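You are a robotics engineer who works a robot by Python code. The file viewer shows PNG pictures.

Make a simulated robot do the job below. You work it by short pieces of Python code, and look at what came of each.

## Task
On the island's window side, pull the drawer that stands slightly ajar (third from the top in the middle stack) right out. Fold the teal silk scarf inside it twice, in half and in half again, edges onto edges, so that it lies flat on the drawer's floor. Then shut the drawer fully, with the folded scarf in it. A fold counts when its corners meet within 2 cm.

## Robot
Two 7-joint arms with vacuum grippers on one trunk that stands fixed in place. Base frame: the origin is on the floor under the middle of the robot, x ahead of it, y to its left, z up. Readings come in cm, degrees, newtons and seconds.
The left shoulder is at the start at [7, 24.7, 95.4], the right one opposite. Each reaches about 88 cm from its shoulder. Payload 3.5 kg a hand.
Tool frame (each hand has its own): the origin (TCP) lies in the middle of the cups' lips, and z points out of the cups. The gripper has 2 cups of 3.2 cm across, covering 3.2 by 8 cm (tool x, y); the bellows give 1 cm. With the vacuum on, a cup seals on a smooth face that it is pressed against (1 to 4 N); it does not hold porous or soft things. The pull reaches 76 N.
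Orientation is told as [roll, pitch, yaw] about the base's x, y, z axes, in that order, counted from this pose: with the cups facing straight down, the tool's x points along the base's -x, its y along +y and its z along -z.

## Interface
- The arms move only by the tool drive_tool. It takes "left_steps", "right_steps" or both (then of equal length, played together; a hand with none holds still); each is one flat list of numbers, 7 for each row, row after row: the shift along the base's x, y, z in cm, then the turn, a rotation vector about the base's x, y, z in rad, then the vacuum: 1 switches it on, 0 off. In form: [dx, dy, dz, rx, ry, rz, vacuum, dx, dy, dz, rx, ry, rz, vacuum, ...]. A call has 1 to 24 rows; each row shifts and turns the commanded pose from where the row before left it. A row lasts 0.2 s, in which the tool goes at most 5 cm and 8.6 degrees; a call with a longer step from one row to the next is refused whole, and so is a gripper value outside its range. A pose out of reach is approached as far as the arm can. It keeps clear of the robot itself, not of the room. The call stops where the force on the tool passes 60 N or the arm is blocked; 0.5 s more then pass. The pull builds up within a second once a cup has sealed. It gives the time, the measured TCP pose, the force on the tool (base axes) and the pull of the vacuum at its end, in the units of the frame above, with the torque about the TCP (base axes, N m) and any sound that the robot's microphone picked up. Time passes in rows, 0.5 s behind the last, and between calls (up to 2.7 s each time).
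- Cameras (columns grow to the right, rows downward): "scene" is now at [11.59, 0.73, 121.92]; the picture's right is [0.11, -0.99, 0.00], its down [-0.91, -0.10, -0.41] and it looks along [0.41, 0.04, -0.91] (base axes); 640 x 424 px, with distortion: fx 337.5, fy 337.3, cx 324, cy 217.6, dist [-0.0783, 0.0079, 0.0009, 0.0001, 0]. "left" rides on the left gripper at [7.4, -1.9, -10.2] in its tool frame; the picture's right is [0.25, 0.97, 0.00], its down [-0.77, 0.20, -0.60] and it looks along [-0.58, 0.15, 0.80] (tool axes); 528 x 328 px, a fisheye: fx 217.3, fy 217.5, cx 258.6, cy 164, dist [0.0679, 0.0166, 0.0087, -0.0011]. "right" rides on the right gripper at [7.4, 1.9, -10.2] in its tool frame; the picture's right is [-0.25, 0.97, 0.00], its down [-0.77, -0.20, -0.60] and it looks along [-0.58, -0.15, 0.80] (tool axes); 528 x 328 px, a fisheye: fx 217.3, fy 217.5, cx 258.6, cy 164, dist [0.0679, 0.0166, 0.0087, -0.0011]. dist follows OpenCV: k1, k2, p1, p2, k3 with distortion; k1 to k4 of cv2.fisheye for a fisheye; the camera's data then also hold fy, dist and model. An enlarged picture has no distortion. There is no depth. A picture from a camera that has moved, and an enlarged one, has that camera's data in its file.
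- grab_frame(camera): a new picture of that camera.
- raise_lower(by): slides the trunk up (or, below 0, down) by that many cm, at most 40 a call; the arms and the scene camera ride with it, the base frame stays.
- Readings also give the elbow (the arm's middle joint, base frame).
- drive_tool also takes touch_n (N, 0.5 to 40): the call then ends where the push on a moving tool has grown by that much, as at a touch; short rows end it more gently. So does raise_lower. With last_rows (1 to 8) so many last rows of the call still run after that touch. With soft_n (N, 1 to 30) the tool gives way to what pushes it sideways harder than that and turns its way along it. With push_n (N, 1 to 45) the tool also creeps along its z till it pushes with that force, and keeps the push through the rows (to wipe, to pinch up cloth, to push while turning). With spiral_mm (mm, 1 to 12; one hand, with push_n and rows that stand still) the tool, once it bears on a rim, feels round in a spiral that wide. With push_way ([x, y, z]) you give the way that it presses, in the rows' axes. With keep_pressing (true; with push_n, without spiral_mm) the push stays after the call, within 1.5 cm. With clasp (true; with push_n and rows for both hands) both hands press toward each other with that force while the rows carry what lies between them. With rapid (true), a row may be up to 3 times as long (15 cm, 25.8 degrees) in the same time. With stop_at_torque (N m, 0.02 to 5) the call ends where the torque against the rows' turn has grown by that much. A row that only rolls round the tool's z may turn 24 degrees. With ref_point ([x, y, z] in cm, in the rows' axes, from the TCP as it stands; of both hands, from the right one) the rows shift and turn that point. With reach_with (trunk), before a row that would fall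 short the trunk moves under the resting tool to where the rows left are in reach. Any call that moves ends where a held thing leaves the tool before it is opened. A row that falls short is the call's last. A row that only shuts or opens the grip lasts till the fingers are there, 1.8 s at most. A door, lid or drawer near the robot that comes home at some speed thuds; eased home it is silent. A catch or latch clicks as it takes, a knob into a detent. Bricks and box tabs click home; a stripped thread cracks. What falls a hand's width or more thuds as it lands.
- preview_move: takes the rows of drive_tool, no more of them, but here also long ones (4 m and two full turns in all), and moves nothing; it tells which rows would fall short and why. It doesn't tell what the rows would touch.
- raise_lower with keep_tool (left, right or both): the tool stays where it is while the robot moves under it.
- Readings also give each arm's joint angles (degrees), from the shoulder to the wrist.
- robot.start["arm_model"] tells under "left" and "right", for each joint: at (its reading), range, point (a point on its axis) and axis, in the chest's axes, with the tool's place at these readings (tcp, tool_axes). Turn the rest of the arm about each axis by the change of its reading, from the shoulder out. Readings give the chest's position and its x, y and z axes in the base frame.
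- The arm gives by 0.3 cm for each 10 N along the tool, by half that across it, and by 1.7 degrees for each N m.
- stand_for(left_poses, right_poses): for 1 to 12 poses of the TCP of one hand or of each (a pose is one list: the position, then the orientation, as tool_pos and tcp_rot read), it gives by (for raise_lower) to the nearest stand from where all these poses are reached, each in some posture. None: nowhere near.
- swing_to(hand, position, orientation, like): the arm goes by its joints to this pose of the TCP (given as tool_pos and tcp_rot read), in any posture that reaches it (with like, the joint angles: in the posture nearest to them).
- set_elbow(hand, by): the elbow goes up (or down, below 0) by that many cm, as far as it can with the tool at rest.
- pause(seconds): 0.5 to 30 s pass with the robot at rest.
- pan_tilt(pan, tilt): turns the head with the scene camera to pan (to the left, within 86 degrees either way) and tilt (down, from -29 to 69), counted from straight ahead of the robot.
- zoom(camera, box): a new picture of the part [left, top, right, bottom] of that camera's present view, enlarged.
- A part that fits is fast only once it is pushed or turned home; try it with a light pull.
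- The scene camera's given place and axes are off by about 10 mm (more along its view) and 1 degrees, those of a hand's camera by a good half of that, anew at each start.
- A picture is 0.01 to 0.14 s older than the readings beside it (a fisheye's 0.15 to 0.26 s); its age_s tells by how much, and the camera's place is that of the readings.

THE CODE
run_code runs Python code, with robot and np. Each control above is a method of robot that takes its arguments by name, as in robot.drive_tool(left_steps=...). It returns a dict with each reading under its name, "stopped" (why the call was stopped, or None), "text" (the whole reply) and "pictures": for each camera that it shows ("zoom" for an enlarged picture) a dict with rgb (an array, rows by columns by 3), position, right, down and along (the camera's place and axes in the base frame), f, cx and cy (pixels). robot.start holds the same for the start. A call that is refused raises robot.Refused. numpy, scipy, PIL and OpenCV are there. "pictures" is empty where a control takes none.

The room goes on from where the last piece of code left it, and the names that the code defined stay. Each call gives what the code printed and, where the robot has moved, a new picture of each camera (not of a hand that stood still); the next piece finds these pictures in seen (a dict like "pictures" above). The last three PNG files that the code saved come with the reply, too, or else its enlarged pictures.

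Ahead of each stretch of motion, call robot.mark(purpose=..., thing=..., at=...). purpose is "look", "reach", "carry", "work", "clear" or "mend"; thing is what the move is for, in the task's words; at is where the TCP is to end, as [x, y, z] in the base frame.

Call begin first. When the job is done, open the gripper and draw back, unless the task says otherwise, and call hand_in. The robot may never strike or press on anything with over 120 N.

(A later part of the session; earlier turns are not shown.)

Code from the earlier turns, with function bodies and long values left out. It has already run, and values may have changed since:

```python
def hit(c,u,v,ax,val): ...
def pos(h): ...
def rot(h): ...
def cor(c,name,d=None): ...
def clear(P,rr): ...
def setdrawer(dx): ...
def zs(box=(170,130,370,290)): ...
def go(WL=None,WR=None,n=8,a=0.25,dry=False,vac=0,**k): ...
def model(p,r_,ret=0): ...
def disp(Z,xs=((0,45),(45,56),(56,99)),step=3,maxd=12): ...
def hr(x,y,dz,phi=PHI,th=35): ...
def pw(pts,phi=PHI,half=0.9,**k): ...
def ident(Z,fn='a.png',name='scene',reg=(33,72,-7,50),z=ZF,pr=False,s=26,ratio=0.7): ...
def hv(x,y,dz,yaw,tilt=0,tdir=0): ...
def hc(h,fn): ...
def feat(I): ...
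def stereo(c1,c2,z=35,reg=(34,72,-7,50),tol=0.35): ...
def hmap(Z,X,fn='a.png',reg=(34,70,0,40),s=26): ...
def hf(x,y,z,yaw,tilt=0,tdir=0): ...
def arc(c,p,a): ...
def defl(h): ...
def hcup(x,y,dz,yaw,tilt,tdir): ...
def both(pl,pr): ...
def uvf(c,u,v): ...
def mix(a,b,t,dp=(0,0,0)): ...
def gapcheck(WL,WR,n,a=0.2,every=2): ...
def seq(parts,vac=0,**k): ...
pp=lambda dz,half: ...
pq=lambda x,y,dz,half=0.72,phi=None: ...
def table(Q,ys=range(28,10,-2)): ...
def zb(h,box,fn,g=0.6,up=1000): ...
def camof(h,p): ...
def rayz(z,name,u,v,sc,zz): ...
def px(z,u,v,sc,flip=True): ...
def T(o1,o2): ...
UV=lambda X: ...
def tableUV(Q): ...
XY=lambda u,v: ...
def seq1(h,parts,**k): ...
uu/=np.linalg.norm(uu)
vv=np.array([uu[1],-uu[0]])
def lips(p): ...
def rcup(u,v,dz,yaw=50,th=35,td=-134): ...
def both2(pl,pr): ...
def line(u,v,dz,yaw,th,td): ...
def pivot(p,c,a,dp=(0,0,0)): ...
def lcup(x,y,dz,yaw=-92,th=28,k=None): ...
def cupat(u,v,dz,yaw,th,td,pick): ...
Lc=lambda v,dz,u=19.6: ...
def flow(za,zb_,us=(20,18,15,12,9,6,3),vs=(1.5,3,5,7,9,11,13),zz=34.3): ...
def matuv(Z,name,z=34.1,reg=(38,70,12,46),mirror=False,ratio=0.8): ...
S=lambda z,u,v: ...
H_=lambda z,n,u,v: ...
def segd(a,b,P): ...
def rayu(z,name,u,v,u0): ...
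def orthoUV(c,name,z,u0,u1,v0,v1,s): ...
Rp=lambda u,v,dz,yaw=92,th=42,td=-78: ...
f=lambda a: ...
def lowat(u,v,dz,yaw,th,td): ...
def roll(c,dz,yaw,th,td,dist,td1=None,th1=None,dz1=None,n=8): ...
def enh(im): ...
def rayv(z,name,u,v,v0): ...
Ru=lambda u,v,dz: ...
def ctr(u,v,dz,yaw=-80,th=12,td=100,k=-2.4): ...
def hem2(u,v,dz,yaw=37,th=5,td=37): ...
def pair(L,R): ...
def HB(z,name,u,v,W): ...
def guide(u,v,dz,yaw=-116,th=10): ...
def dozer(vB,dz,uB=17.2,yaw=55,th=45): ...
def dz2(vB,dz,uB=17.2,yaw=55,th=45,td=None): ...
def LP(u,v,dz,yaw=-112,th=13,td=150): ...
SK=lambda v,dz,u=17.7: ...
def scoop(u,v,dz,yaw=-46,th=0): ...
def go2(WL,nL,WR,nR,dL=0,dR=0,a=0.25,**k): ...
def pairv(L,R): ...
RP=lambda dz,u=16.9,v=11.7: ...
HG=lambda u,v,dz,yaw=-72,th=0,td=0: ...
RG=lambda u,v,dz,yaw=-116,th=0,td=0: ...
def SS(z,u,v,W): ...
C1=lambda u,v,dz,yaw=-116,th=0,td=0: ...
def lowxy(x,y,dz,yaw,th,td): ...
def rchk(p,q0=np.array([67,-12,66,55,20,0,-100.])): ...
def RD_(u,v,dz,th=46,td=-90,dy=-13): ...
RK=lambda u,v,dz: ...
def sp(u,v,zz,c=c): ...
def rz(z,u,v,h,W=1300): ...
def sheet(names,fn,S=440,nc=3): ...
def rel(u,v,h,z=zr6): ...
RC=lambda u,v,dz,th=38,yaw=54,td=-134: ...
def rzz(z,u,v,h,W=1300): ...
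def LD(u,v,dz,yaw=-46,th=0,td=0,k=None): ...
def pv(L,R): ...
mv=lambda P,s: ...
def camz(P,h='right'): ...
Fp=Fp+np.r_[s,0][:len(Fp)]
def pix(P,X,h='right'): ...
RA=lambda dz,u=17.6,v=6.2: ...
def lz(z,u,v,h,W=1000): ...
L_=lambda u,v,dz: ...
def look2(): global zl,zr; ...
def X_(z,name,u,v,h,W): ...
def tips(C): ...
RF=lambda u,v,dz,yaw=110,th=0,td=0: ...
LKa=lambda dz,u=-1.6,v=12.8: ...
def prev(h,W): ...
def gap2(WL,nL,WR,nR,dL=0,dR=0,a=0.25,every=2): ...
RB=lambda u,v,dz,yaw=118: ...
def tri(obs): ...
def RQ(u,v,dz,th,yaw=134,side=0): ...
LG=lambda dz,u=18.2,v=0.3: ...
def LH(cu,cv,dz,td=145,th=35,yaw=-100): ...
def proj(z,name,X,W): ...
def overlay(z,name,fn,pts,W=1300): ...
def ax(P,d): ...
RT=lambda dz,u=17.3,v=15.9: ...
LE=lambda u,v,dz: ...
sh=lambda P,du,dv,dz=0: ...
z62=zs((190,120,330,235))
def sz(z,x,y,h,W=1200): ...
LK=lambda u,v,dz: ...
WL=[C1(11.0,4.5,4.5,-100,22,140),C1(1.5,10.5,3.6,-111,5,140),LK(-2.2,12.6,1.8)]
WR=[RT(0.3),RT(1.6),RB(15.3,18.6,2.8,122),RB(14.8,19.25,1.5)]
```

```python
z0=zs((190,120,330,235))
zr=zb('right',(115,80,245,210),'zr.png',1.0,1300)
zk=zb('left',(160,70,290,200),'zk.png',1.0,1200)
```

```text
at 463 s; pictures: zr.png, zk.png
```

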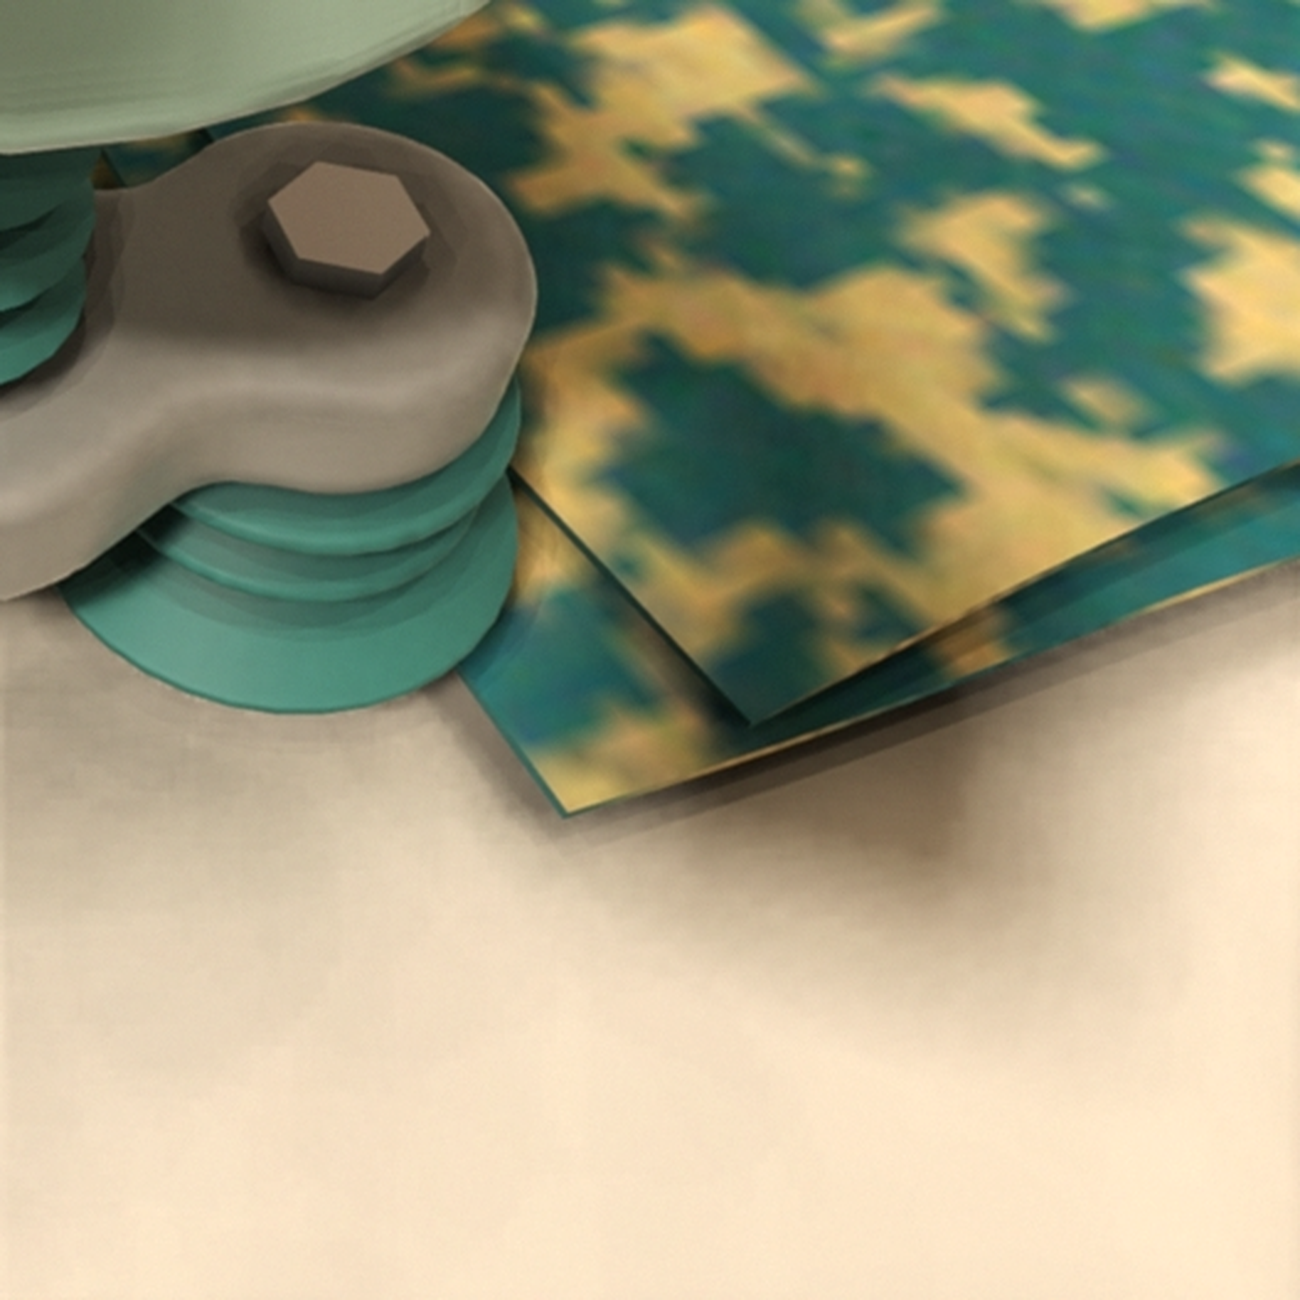

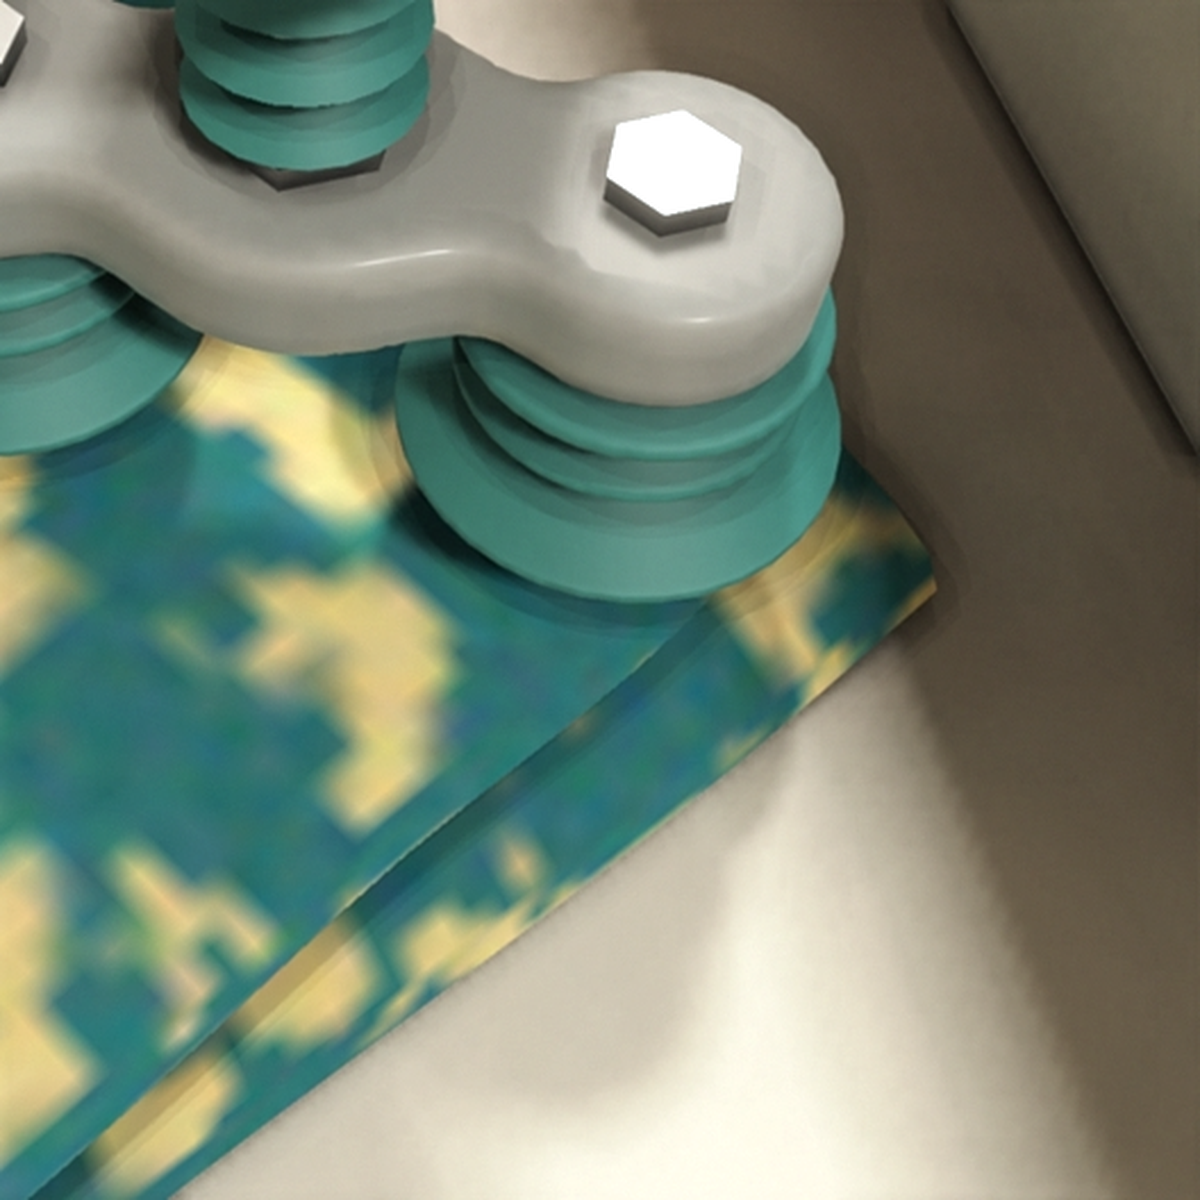

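```python
PR=RB(14.8,19.2,-1.0); PL=LK(-2.4,12.7,0.15)
print(gap2([PL],5,[PR],5,0,0,2))
robot.mark(purpose='work',thing='teal silk scarf',at=list(np.round(PR[0],1)))
r=go2([PL],5,[PR],5)
zr1=zb('right',(115,80,245,210),'zr.png',0.8,1300)
zk1=zb('left',(160,70,290,200),'zk.png',0.8,1200)
```

```text
2 [41.5 25.9 34.7] [44.2  8.9 34.1] gap 6.5 (2.8, 'front', 17) (5.4, 'front', 17) lip 1.4 0.8 err 0.0 0.0
4 [41.3 26.  33.7] [44.2  8.9 32.6] gap 6.6 (2.5, 'front', 17) (5.2, 'front', 16) lip 0.4 -0.7 err 0.0 0.0
5 [41.3 26.  33.6] [44.3  8.9 32.4] gap 6.6 (2.5, 'front', 17) (5.2, 'front', 16) lip 0.2 -0.9 err 0.0 0.0
every row is in reach
None
t 464.6 stopped None chest [0.01, 0.04, 80.36] []
  left [41.04, 25.86, 33.51] [0.2, -0.1, -113.9] F [0.5, 0.2, 1.0] T [-0.02, -0.03, 0.0] pull 0.2 q [88.3, 37.7, 46.9, 109.4, 47.7, 14.6, -137.4] el [36.52, 44.69, 77.28]
  right [44.21, 8.88, 32.4] [-0.4, -0.3, 118.0] F [-0.6, -0.8, 5.5] T [0.02, -0.02, 0.02] pull 0.0 q [85.9, -19.4, 45.4, 72.5, 46.8, -8.0, -111.3] el [39.75, -10.87, 76.05]
at 465 s; pictures: scene, right, left, zr.png, zk.png
```

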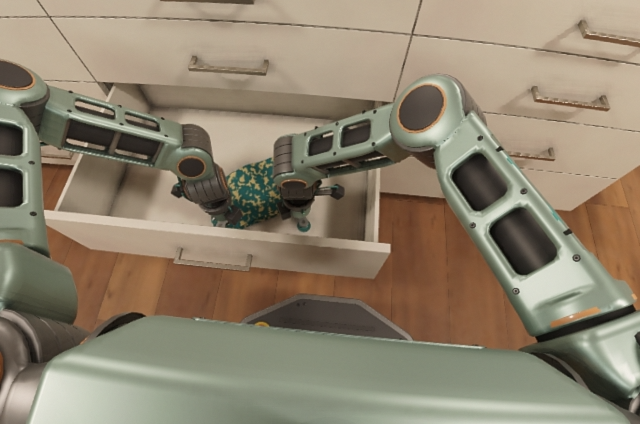

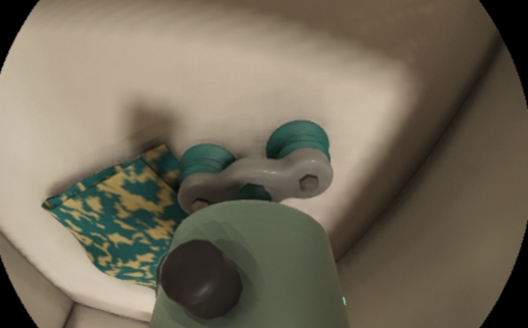

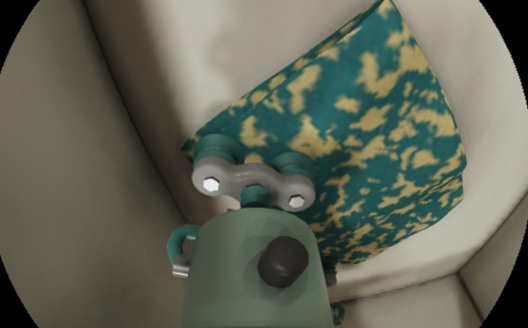

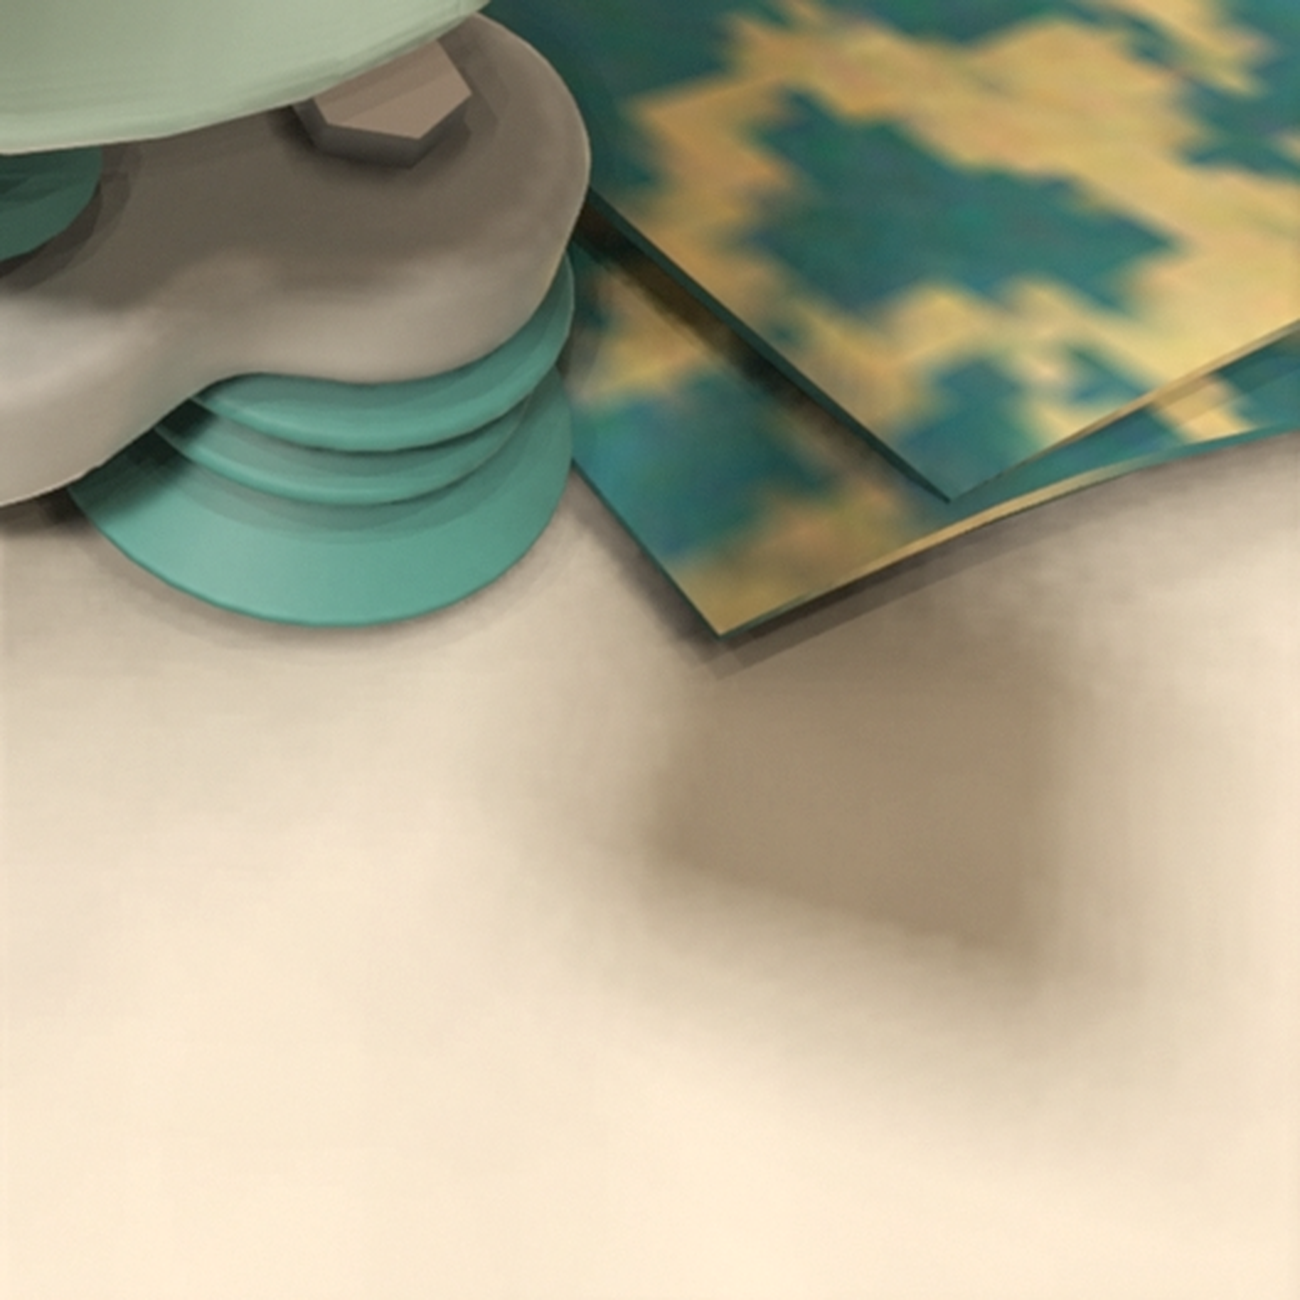

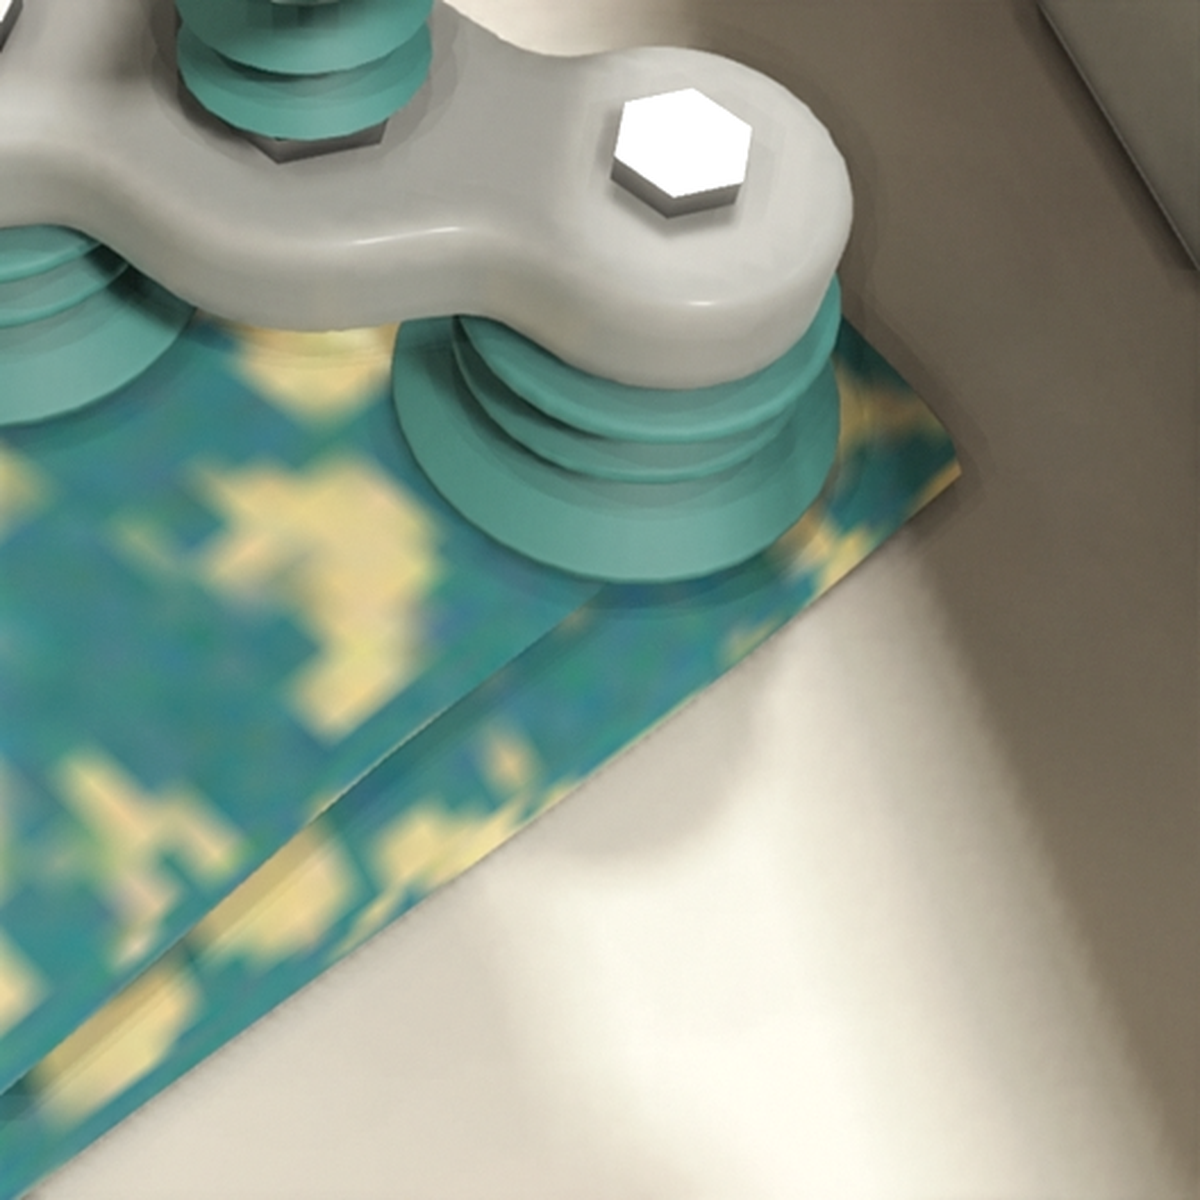

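```python
tips({'TR':X_(zr1,'right',951,501,0.45,1300),'BR':X_(zr1,'right',720,634,0.3,1300)})
print('lowK',UV(X_(zk1,'left',961,470,0.3,1200)))
PL1=sh(PL,-0.97*1.0,-0.24*1.0)
robot.mark(purpose='work',thing='teal silk scarf',at=list(np.round(PL1[0],1)))
r=go(WL=PL1,n=5)
zr2=zb('right',(115,80,245,210),'zr.png',0.8,1300)
zk2=zb('left',(160,70,290,200),'zk.png',0.8,1200)
```

```text
TR [17.36 16.64  0.45]  BR [17.3  18.35  0.3 ]  
{'TR-BR': 1.72}
lowK [-4.6 14.   0.3]
t 465.7 stopped None chest [0.0, 0.04, 80.35] []
  left [40.59, 26.8, 33.5] [0.2, -0.1, -113.9] F [0.6, -2.5, 2.2] T [0.03, 0.01, 0.0] pull 0.0 q [88.7, 39.0, 46.1, 110.2, 47.2, 15.1, -138.3] el [35.88, 45.53, 77.7]
at 466 s; pictures: scene, left, zr.png, zk.png
```

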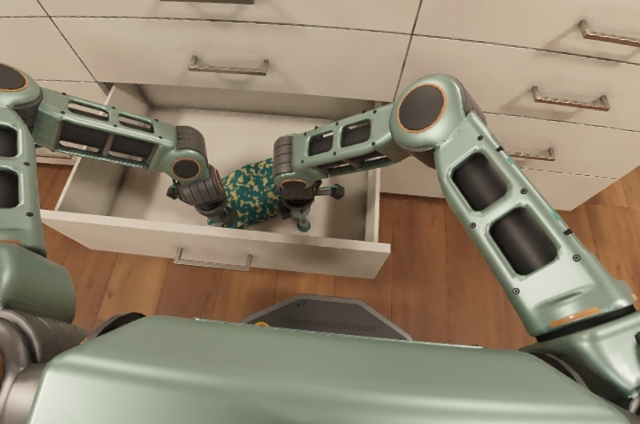

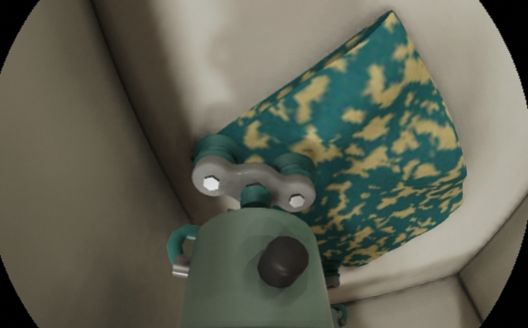

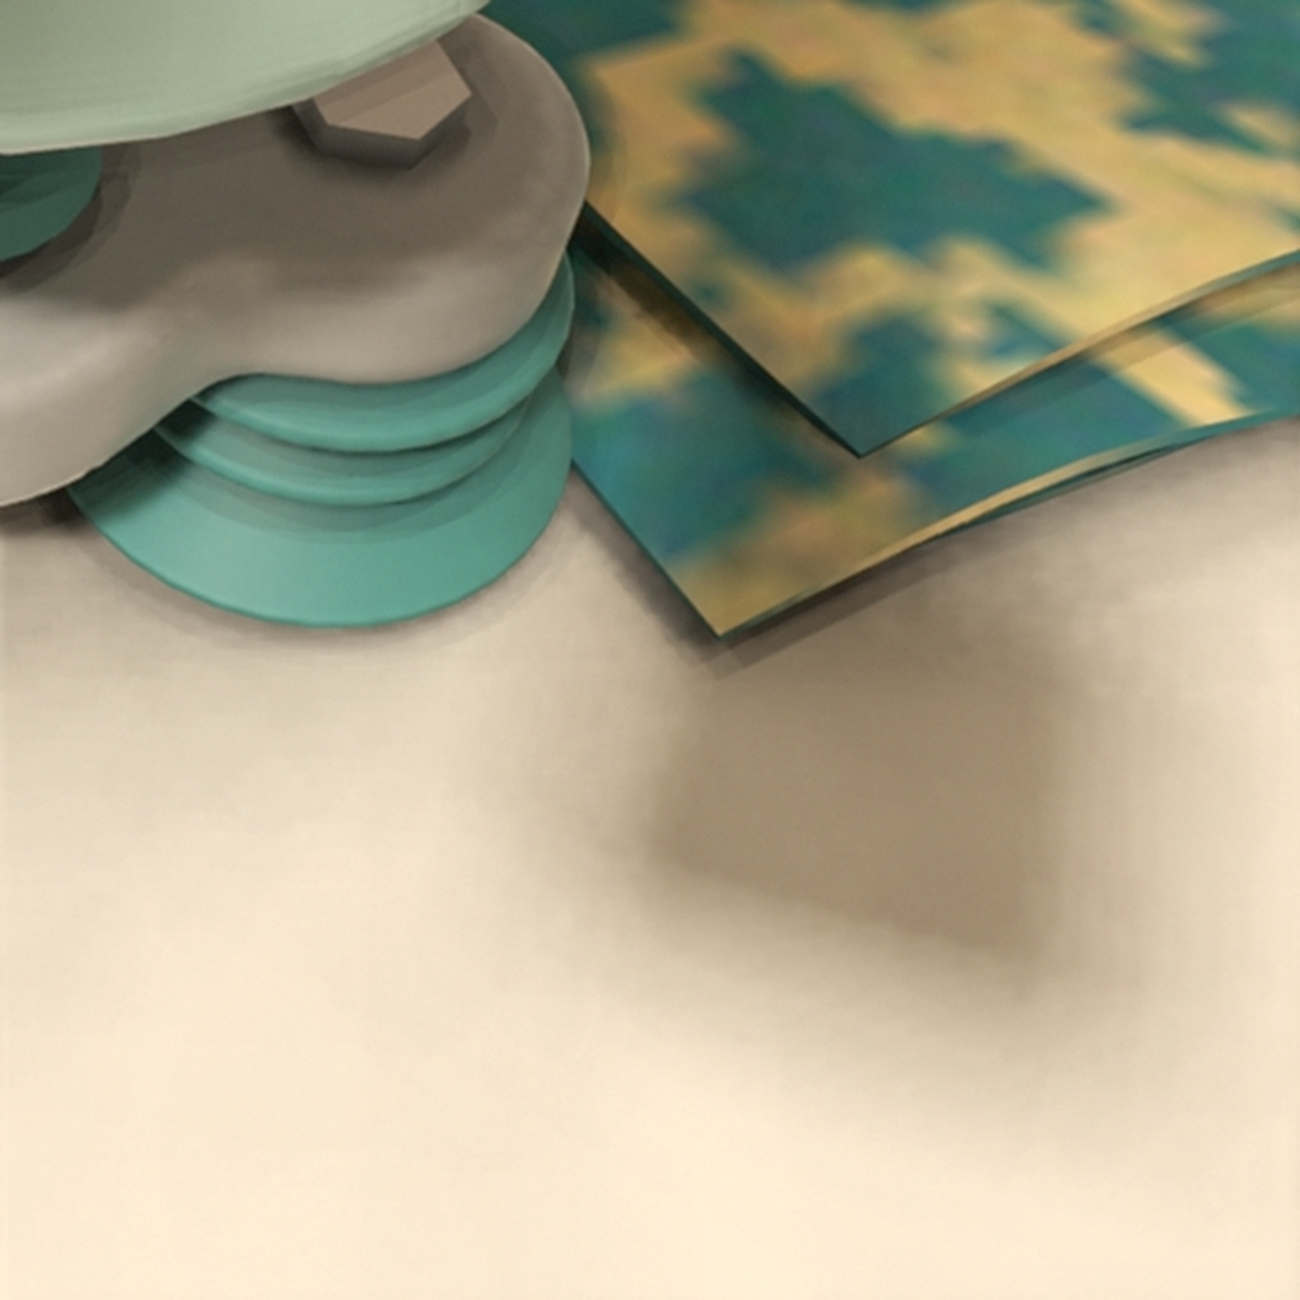

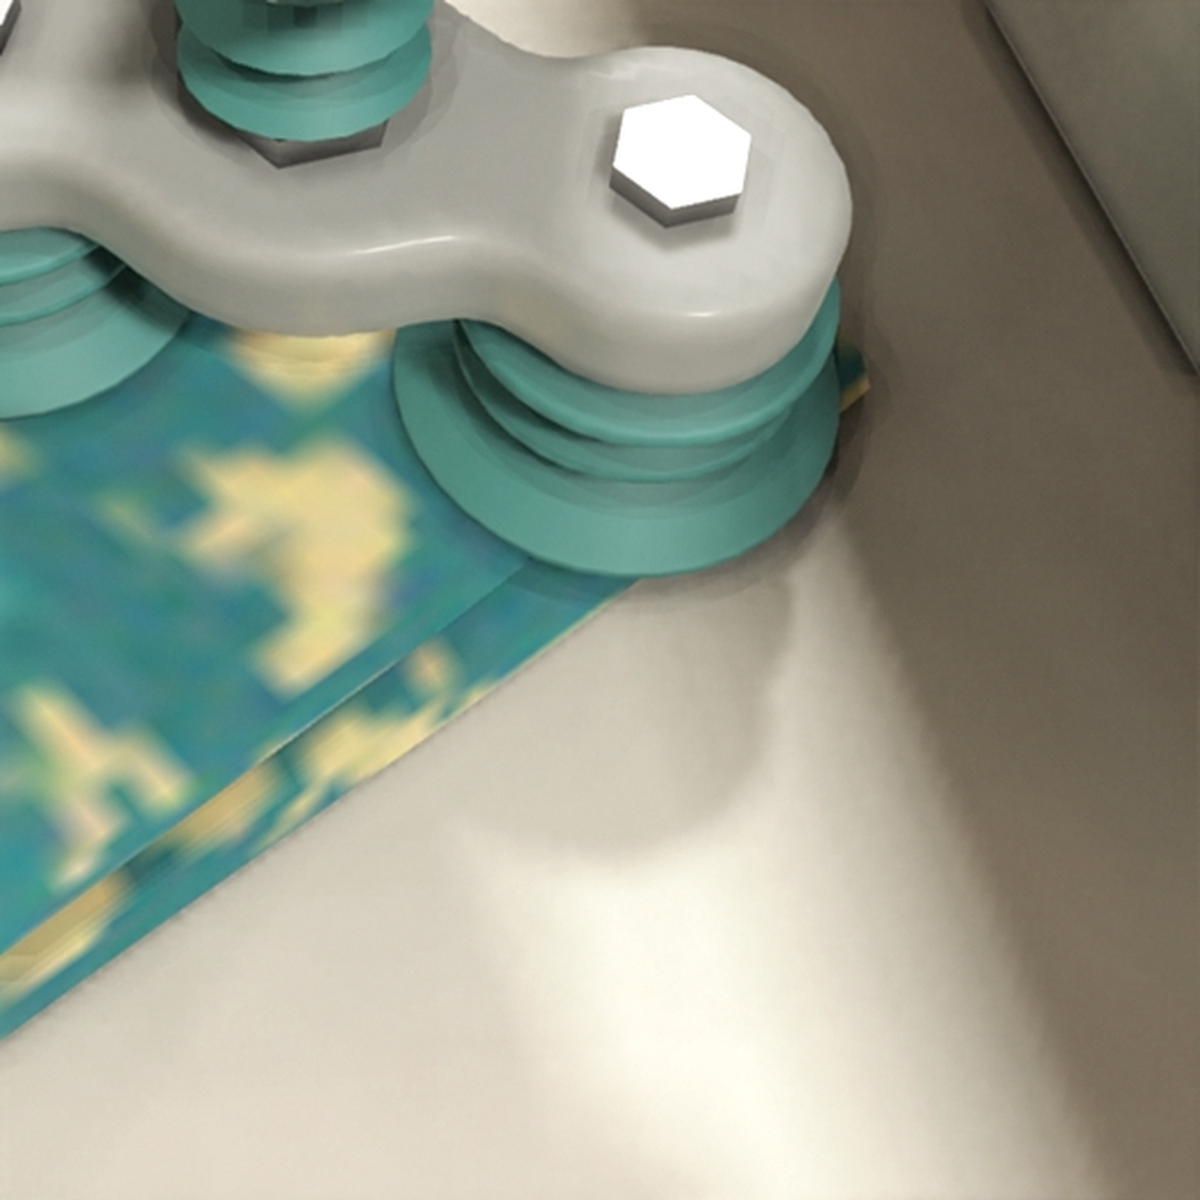

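```python
tips({'TR':X_(zr2,'right',862,457,0.45,1300),'BR':X_(zr2,'right',720,634,0.3,1300)})
print('lowK',UV(X_(zk2,'left',869,383,0.3,1200)))
for px in [(572,460),(650,550)]: print('BR hem',[np.round(UV(X_(zr2,'right',*px,h,1300)),2) for h in (0.15,0.3,0.45)])
for px in [(572,430),(540,530),(450,605),(340,627),(200,600),(100,530),(68,487),(557,370)]: print('lip',px,np.round(UV(X_(zr2,'right',*px,0.15,1300)),2))
print(tri([(zr,'right',566,817,1300),(zr1,'right',720,634,1300)]),tri([(zr,'right',752,724,1300),(zr1,'right',951,501,1300)]))
print(UV(tri([(zr,'right',566,817,1300),(zr1,'right',720,634,1300)])[0]),UV(tri([(zr,'right',752,724,1300),(zr1,'right',951,501,1300)])[0]))
print([np.round(UV(l),2) for l in lips((pos('right'),rot('right')))][:4])
```

```text
TR [16.87 16.81  0.45]  BR [17.3  18.34  0.3 ]  
{'TR-BR': 1.59}
lowK [-4.6 14.1  0.3]
BR hem [array([15.9, 18.1,  0.1]), array([16. , 18.2,  0.3]), array([16. , 18.3,  0.5])]
BR hem [array([16.6, 18.1,  0.1]), array([16.7, 18.3,  0.3]), array([16.7, 18.4,  0.5])]
lip (572, 430) [15.7 17.9  0.1]
lip (540, 530) [16.2 18.6  0.1]
lip (450, 605) [16.3 19.4  0.1]
lip (340, 627) [16.1 20.1  0.1]
lip (200, 600) [15.6 20.6  0.1]
lip (100, 530) [14.9 20.9  0.1]
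lip (68, 487) [14.5 20.9  0.1]
lip (557, 370) [15.3 17.7  0.1]
(array([48.11,  7.76, 35.14]), [0.05, 0.05]) (array([48.88,  8.18, 35.84]), [0.02, 0.02])
[17.7 19.5  1.8] [17.9 18.7  2.5]
[array([14.1, 25.4, -0.9]), array([15.4, 20.8, -0.9])]
at 466 s; pictures: none, as the robot has not moved
```

```python
robot.mark(purpose='mend',thing='teal silk scarf',at=list(np.round(RB(14.6,19.7,-1.0)[0],1)))
r=go(WR=[RB(14.8,19.2,0.1),RB(14.75,19.35,0.6),RB(14.65,19.7,0.6)],n=5)
zr3=zb('right',(115,80,245,210),'zr.png',0.8,1300)
```

```text
t 467.3 stopped None chest [0.04, 0.05, 80.35] []
  right [43.86, 8.58, 33.96] [-0.1, -0.4, 117.9] F [0.7, 0.1, 0.1] T [0.0, -0.03, 0.01] pull 0.1 q [88.4, -18.3, 46.8, 76.4, 47.4, -7.6, -109.7] el [40.12, -11.09, 77.4]
at 467 s; pictures: scene, right, zr.png
```

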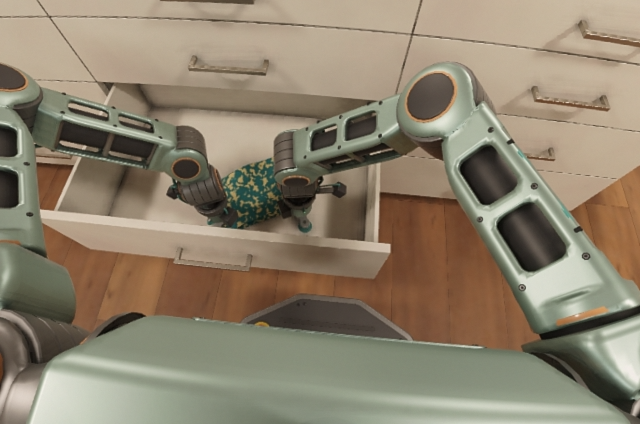

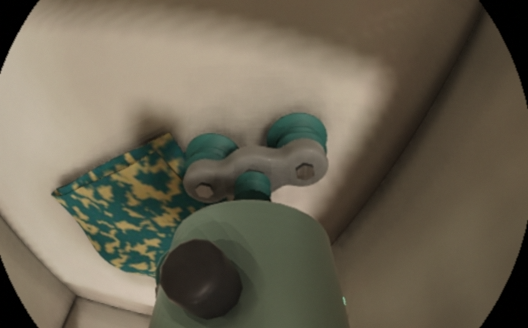

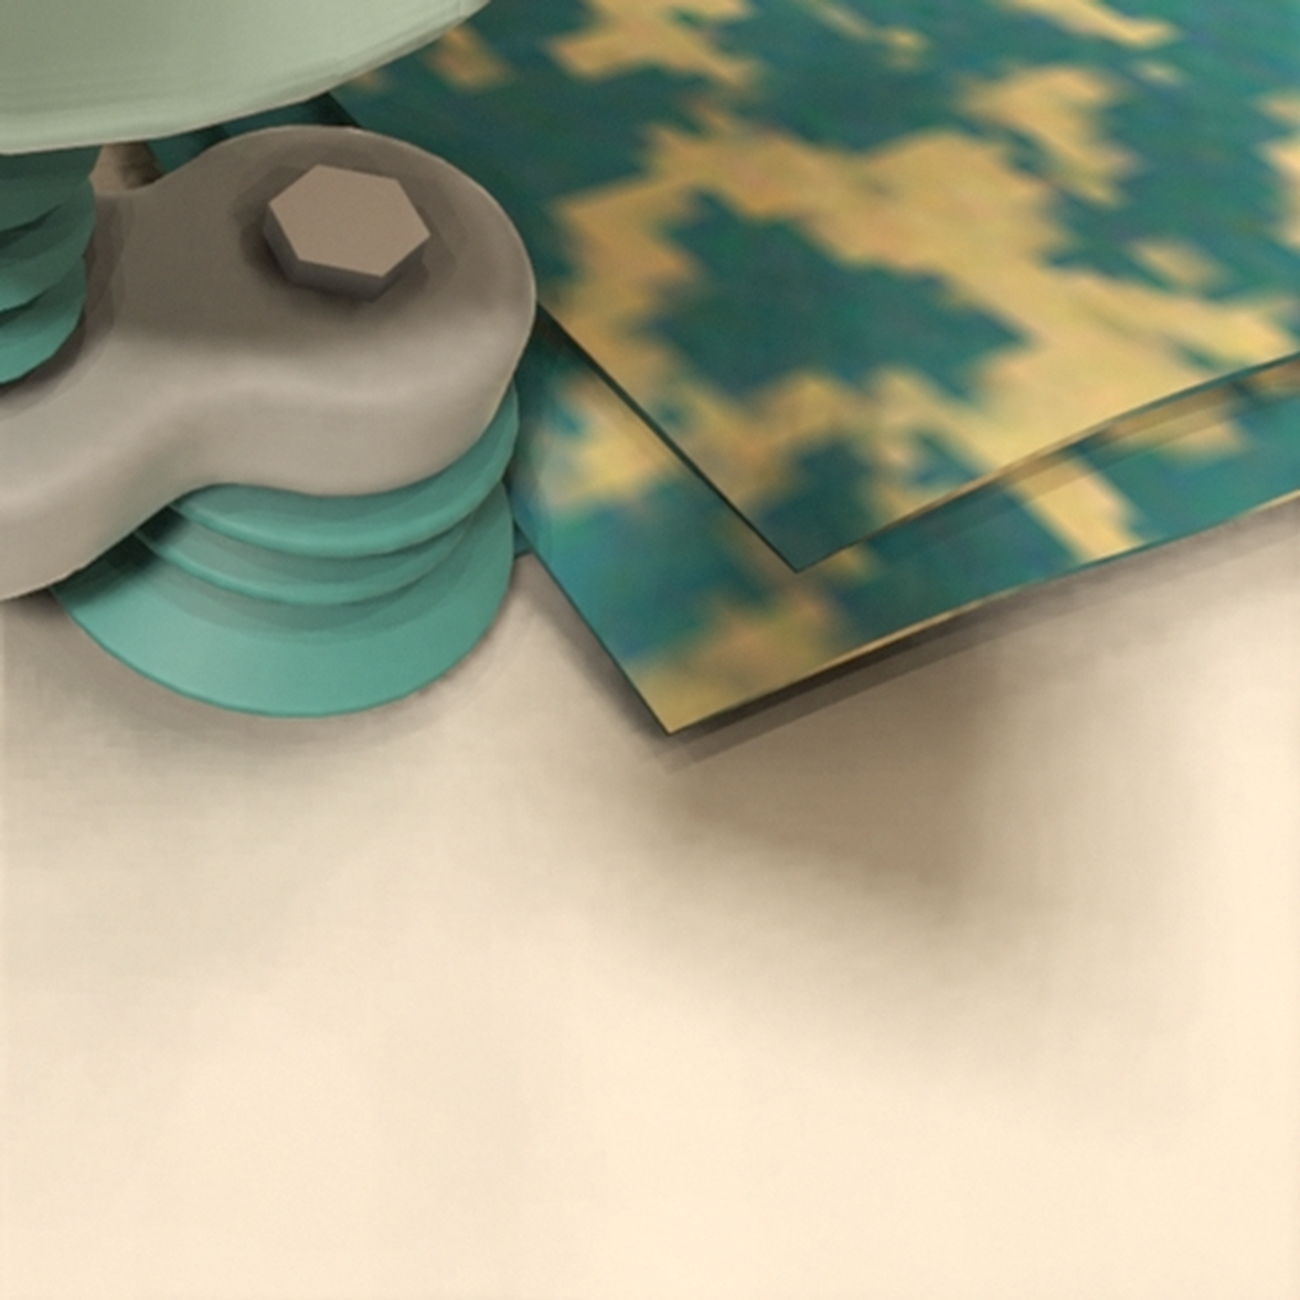

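```python
tips({'TR':X_(zr3,'right',797,571,0.45,1300),'BR':X_(zr3,'right',668,734,0.3,1300),'BLside':X_(zr3,'right',522,555,0.15,1300)})
for px in [(515,520),(590,625),(215,128)]: print('BR hem',np.round(UV(X_(zr3,'right',*px,0.3,1300)),2))
print('BL hem',np.round(UV(X_(zr3,'right',150,145,0.15,1300)),2))
PR=RB(14.65,19.7,-1.0)
robot.mark(purpose='work',thing='teal silk scarf',at=list(np.round(PR[0],1)))
r=go(WR=PR,n=4)
zr4=zb('right',(115,80,245,210),'zr.png',0.8,1300)
```

```text
TR [16.74 16.82  0.45]  BR [17.18 18.36  0.3 ]  BLside [15.59 18.12  0.15]  
{'TR-BR': 1.61, 'TR-BLside': 1.76, 'BR-BLside': 1.61}
BR hem [15.4 18.1  0.3]
BR hem [16.3 18.2  0.3]
BR hem [11.1 17.5  0.3]
BL hem [10.9 18.   0.1]
t 468.3 stopped None chest [0.01, 0.04, 80.36] []
  right [43.7, 8.6, 32.48] [-0.2, -0.4, 118.0] F [-1.0, -0.2, 4.6] T [0.03, -0.01, 0.02] pull 0.0 q [86.5, -19.1, 45.2, 74.2, 46.4, -7.4, -110.3] el [39.84, -10.7, 76.18]
at 468 s; pictures: scene, right, zr.png
```

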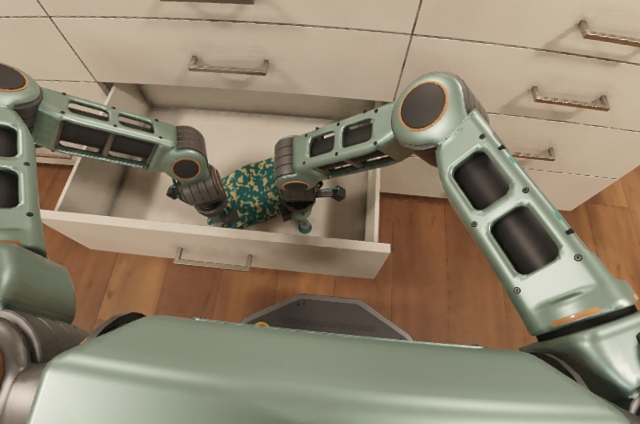

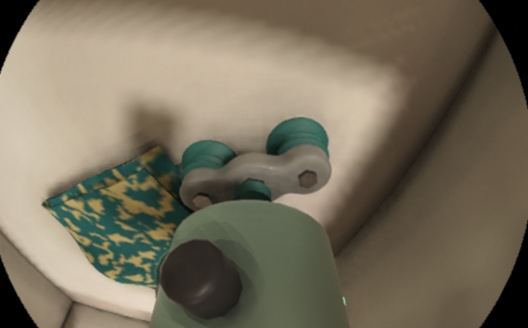

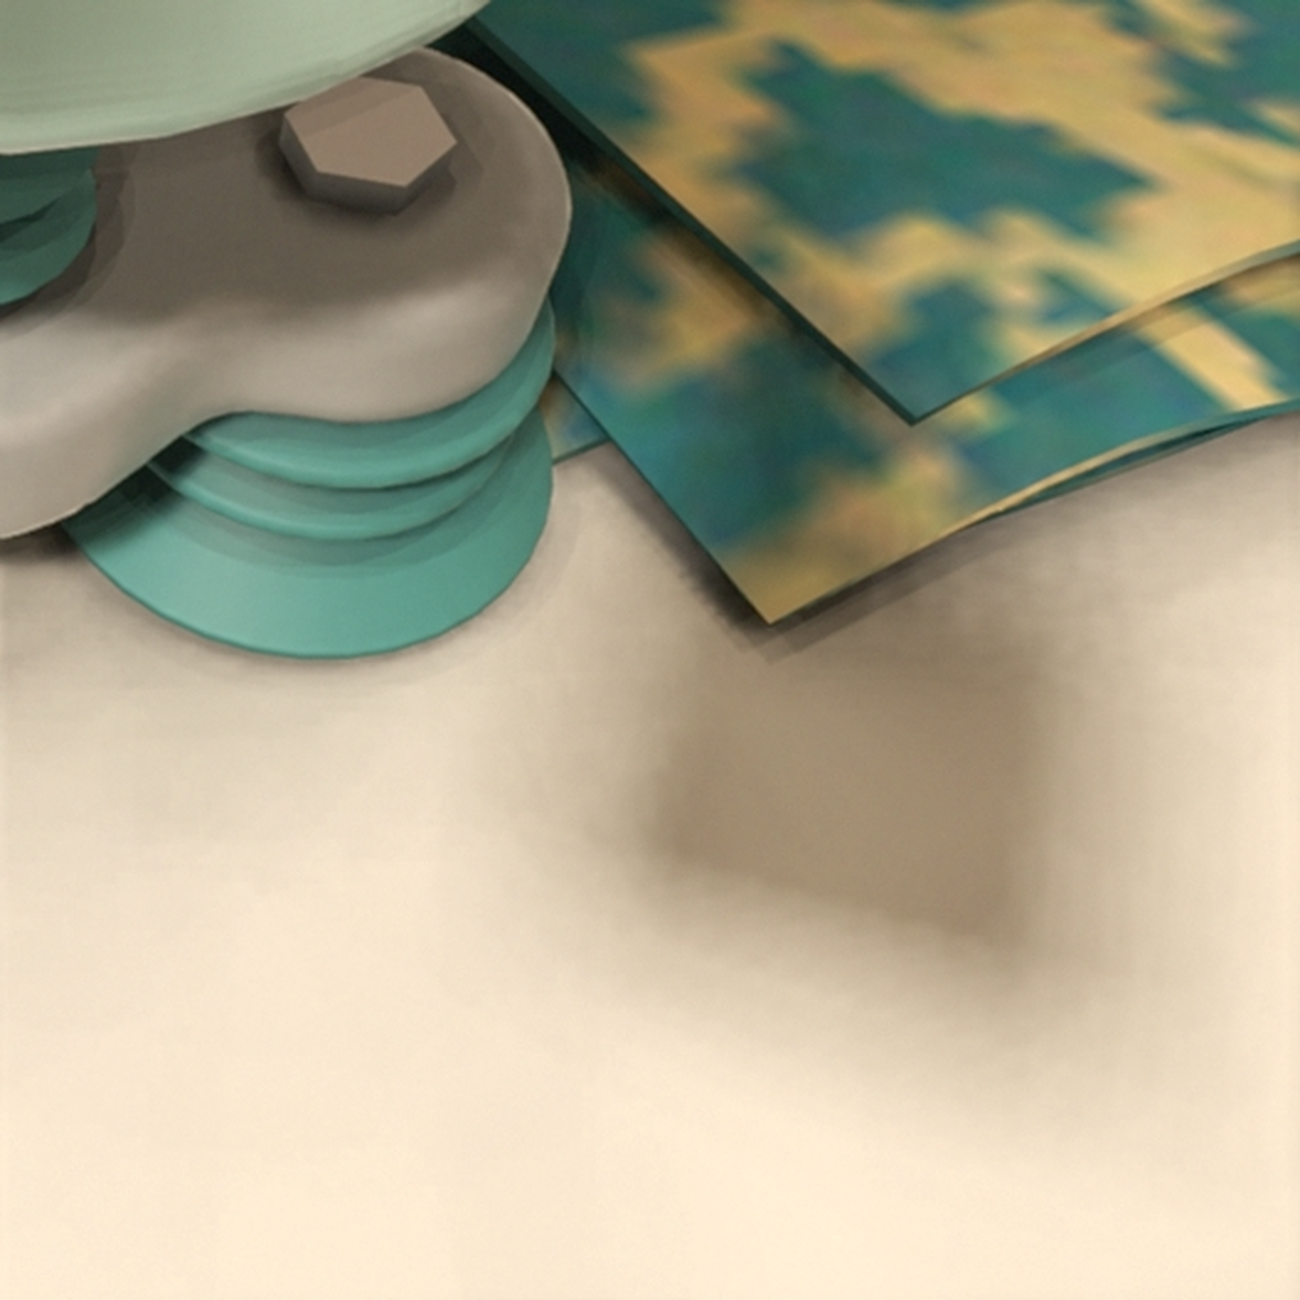

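```python
tips({'TR':X_(zr4,'right',914,423,0.45,1300),'BR':X_(zr4,'right',770,624,0.3,1300),'BLside':X_(zr4,'right',580,453,0.15,1300)})
PL2=sh(PL1,-0.97*0.8,-0.2*0.8,-0.05)
print(clear('left',*PL2) if 0 else '')
print(gap2([PL2],4,[PR],4,0,0,2))
robot.mark(purpose='work',thing='teal silk scarf',at=list(np.round(PL2[0],1)))
r=go(WL=PL2,n=4)
zr5=zb('right',(115,80,245,210),'zr.png',0.8,1300)
zk5=zb('left',(160,70,290,200),'zk.png',0.8,1200)
```

```text
TR [16.75 16.78  0.45]  BR [17.31 18.51  0.3 ]  BLside [15.77 18.47  0.15]  
{'TR-BR': 1.83, 'TR-BLside': 1.98, 'BR-BLside': 1.55}

2 [40.6 27.2 33.5] [43.8  8.7 32.4] gap 8.0 (1.8, 'front', 17) (4.8, 'front', 16) lip 0.2 -0.9 err 0.0 0.0
4 [40.4 27.5 33.5] [43.8  8.7 32.4] gap 8.4 (1.6, 'front', 17) (4.8, 'front', 16) lip 0.2 -0.9 err 0.0 0.0
every row is in reach
None
t 469.6 stopped None chest [0.01, 0.03, 80.35] []
  left [40.27, 27.61, 33.35] [0.2, -0.1, -113.9] F [0.4, -1.4, 2.3] T [0.02, 0.01, 0.0] pull 0.1 q [88.9, 40.2, 45.4, 110.7, 46.6, 15.3, -139.3] el [35.68, 46.31, 77.69]
at 470 s; pictures: scene, left, zr.png, zk.png
```

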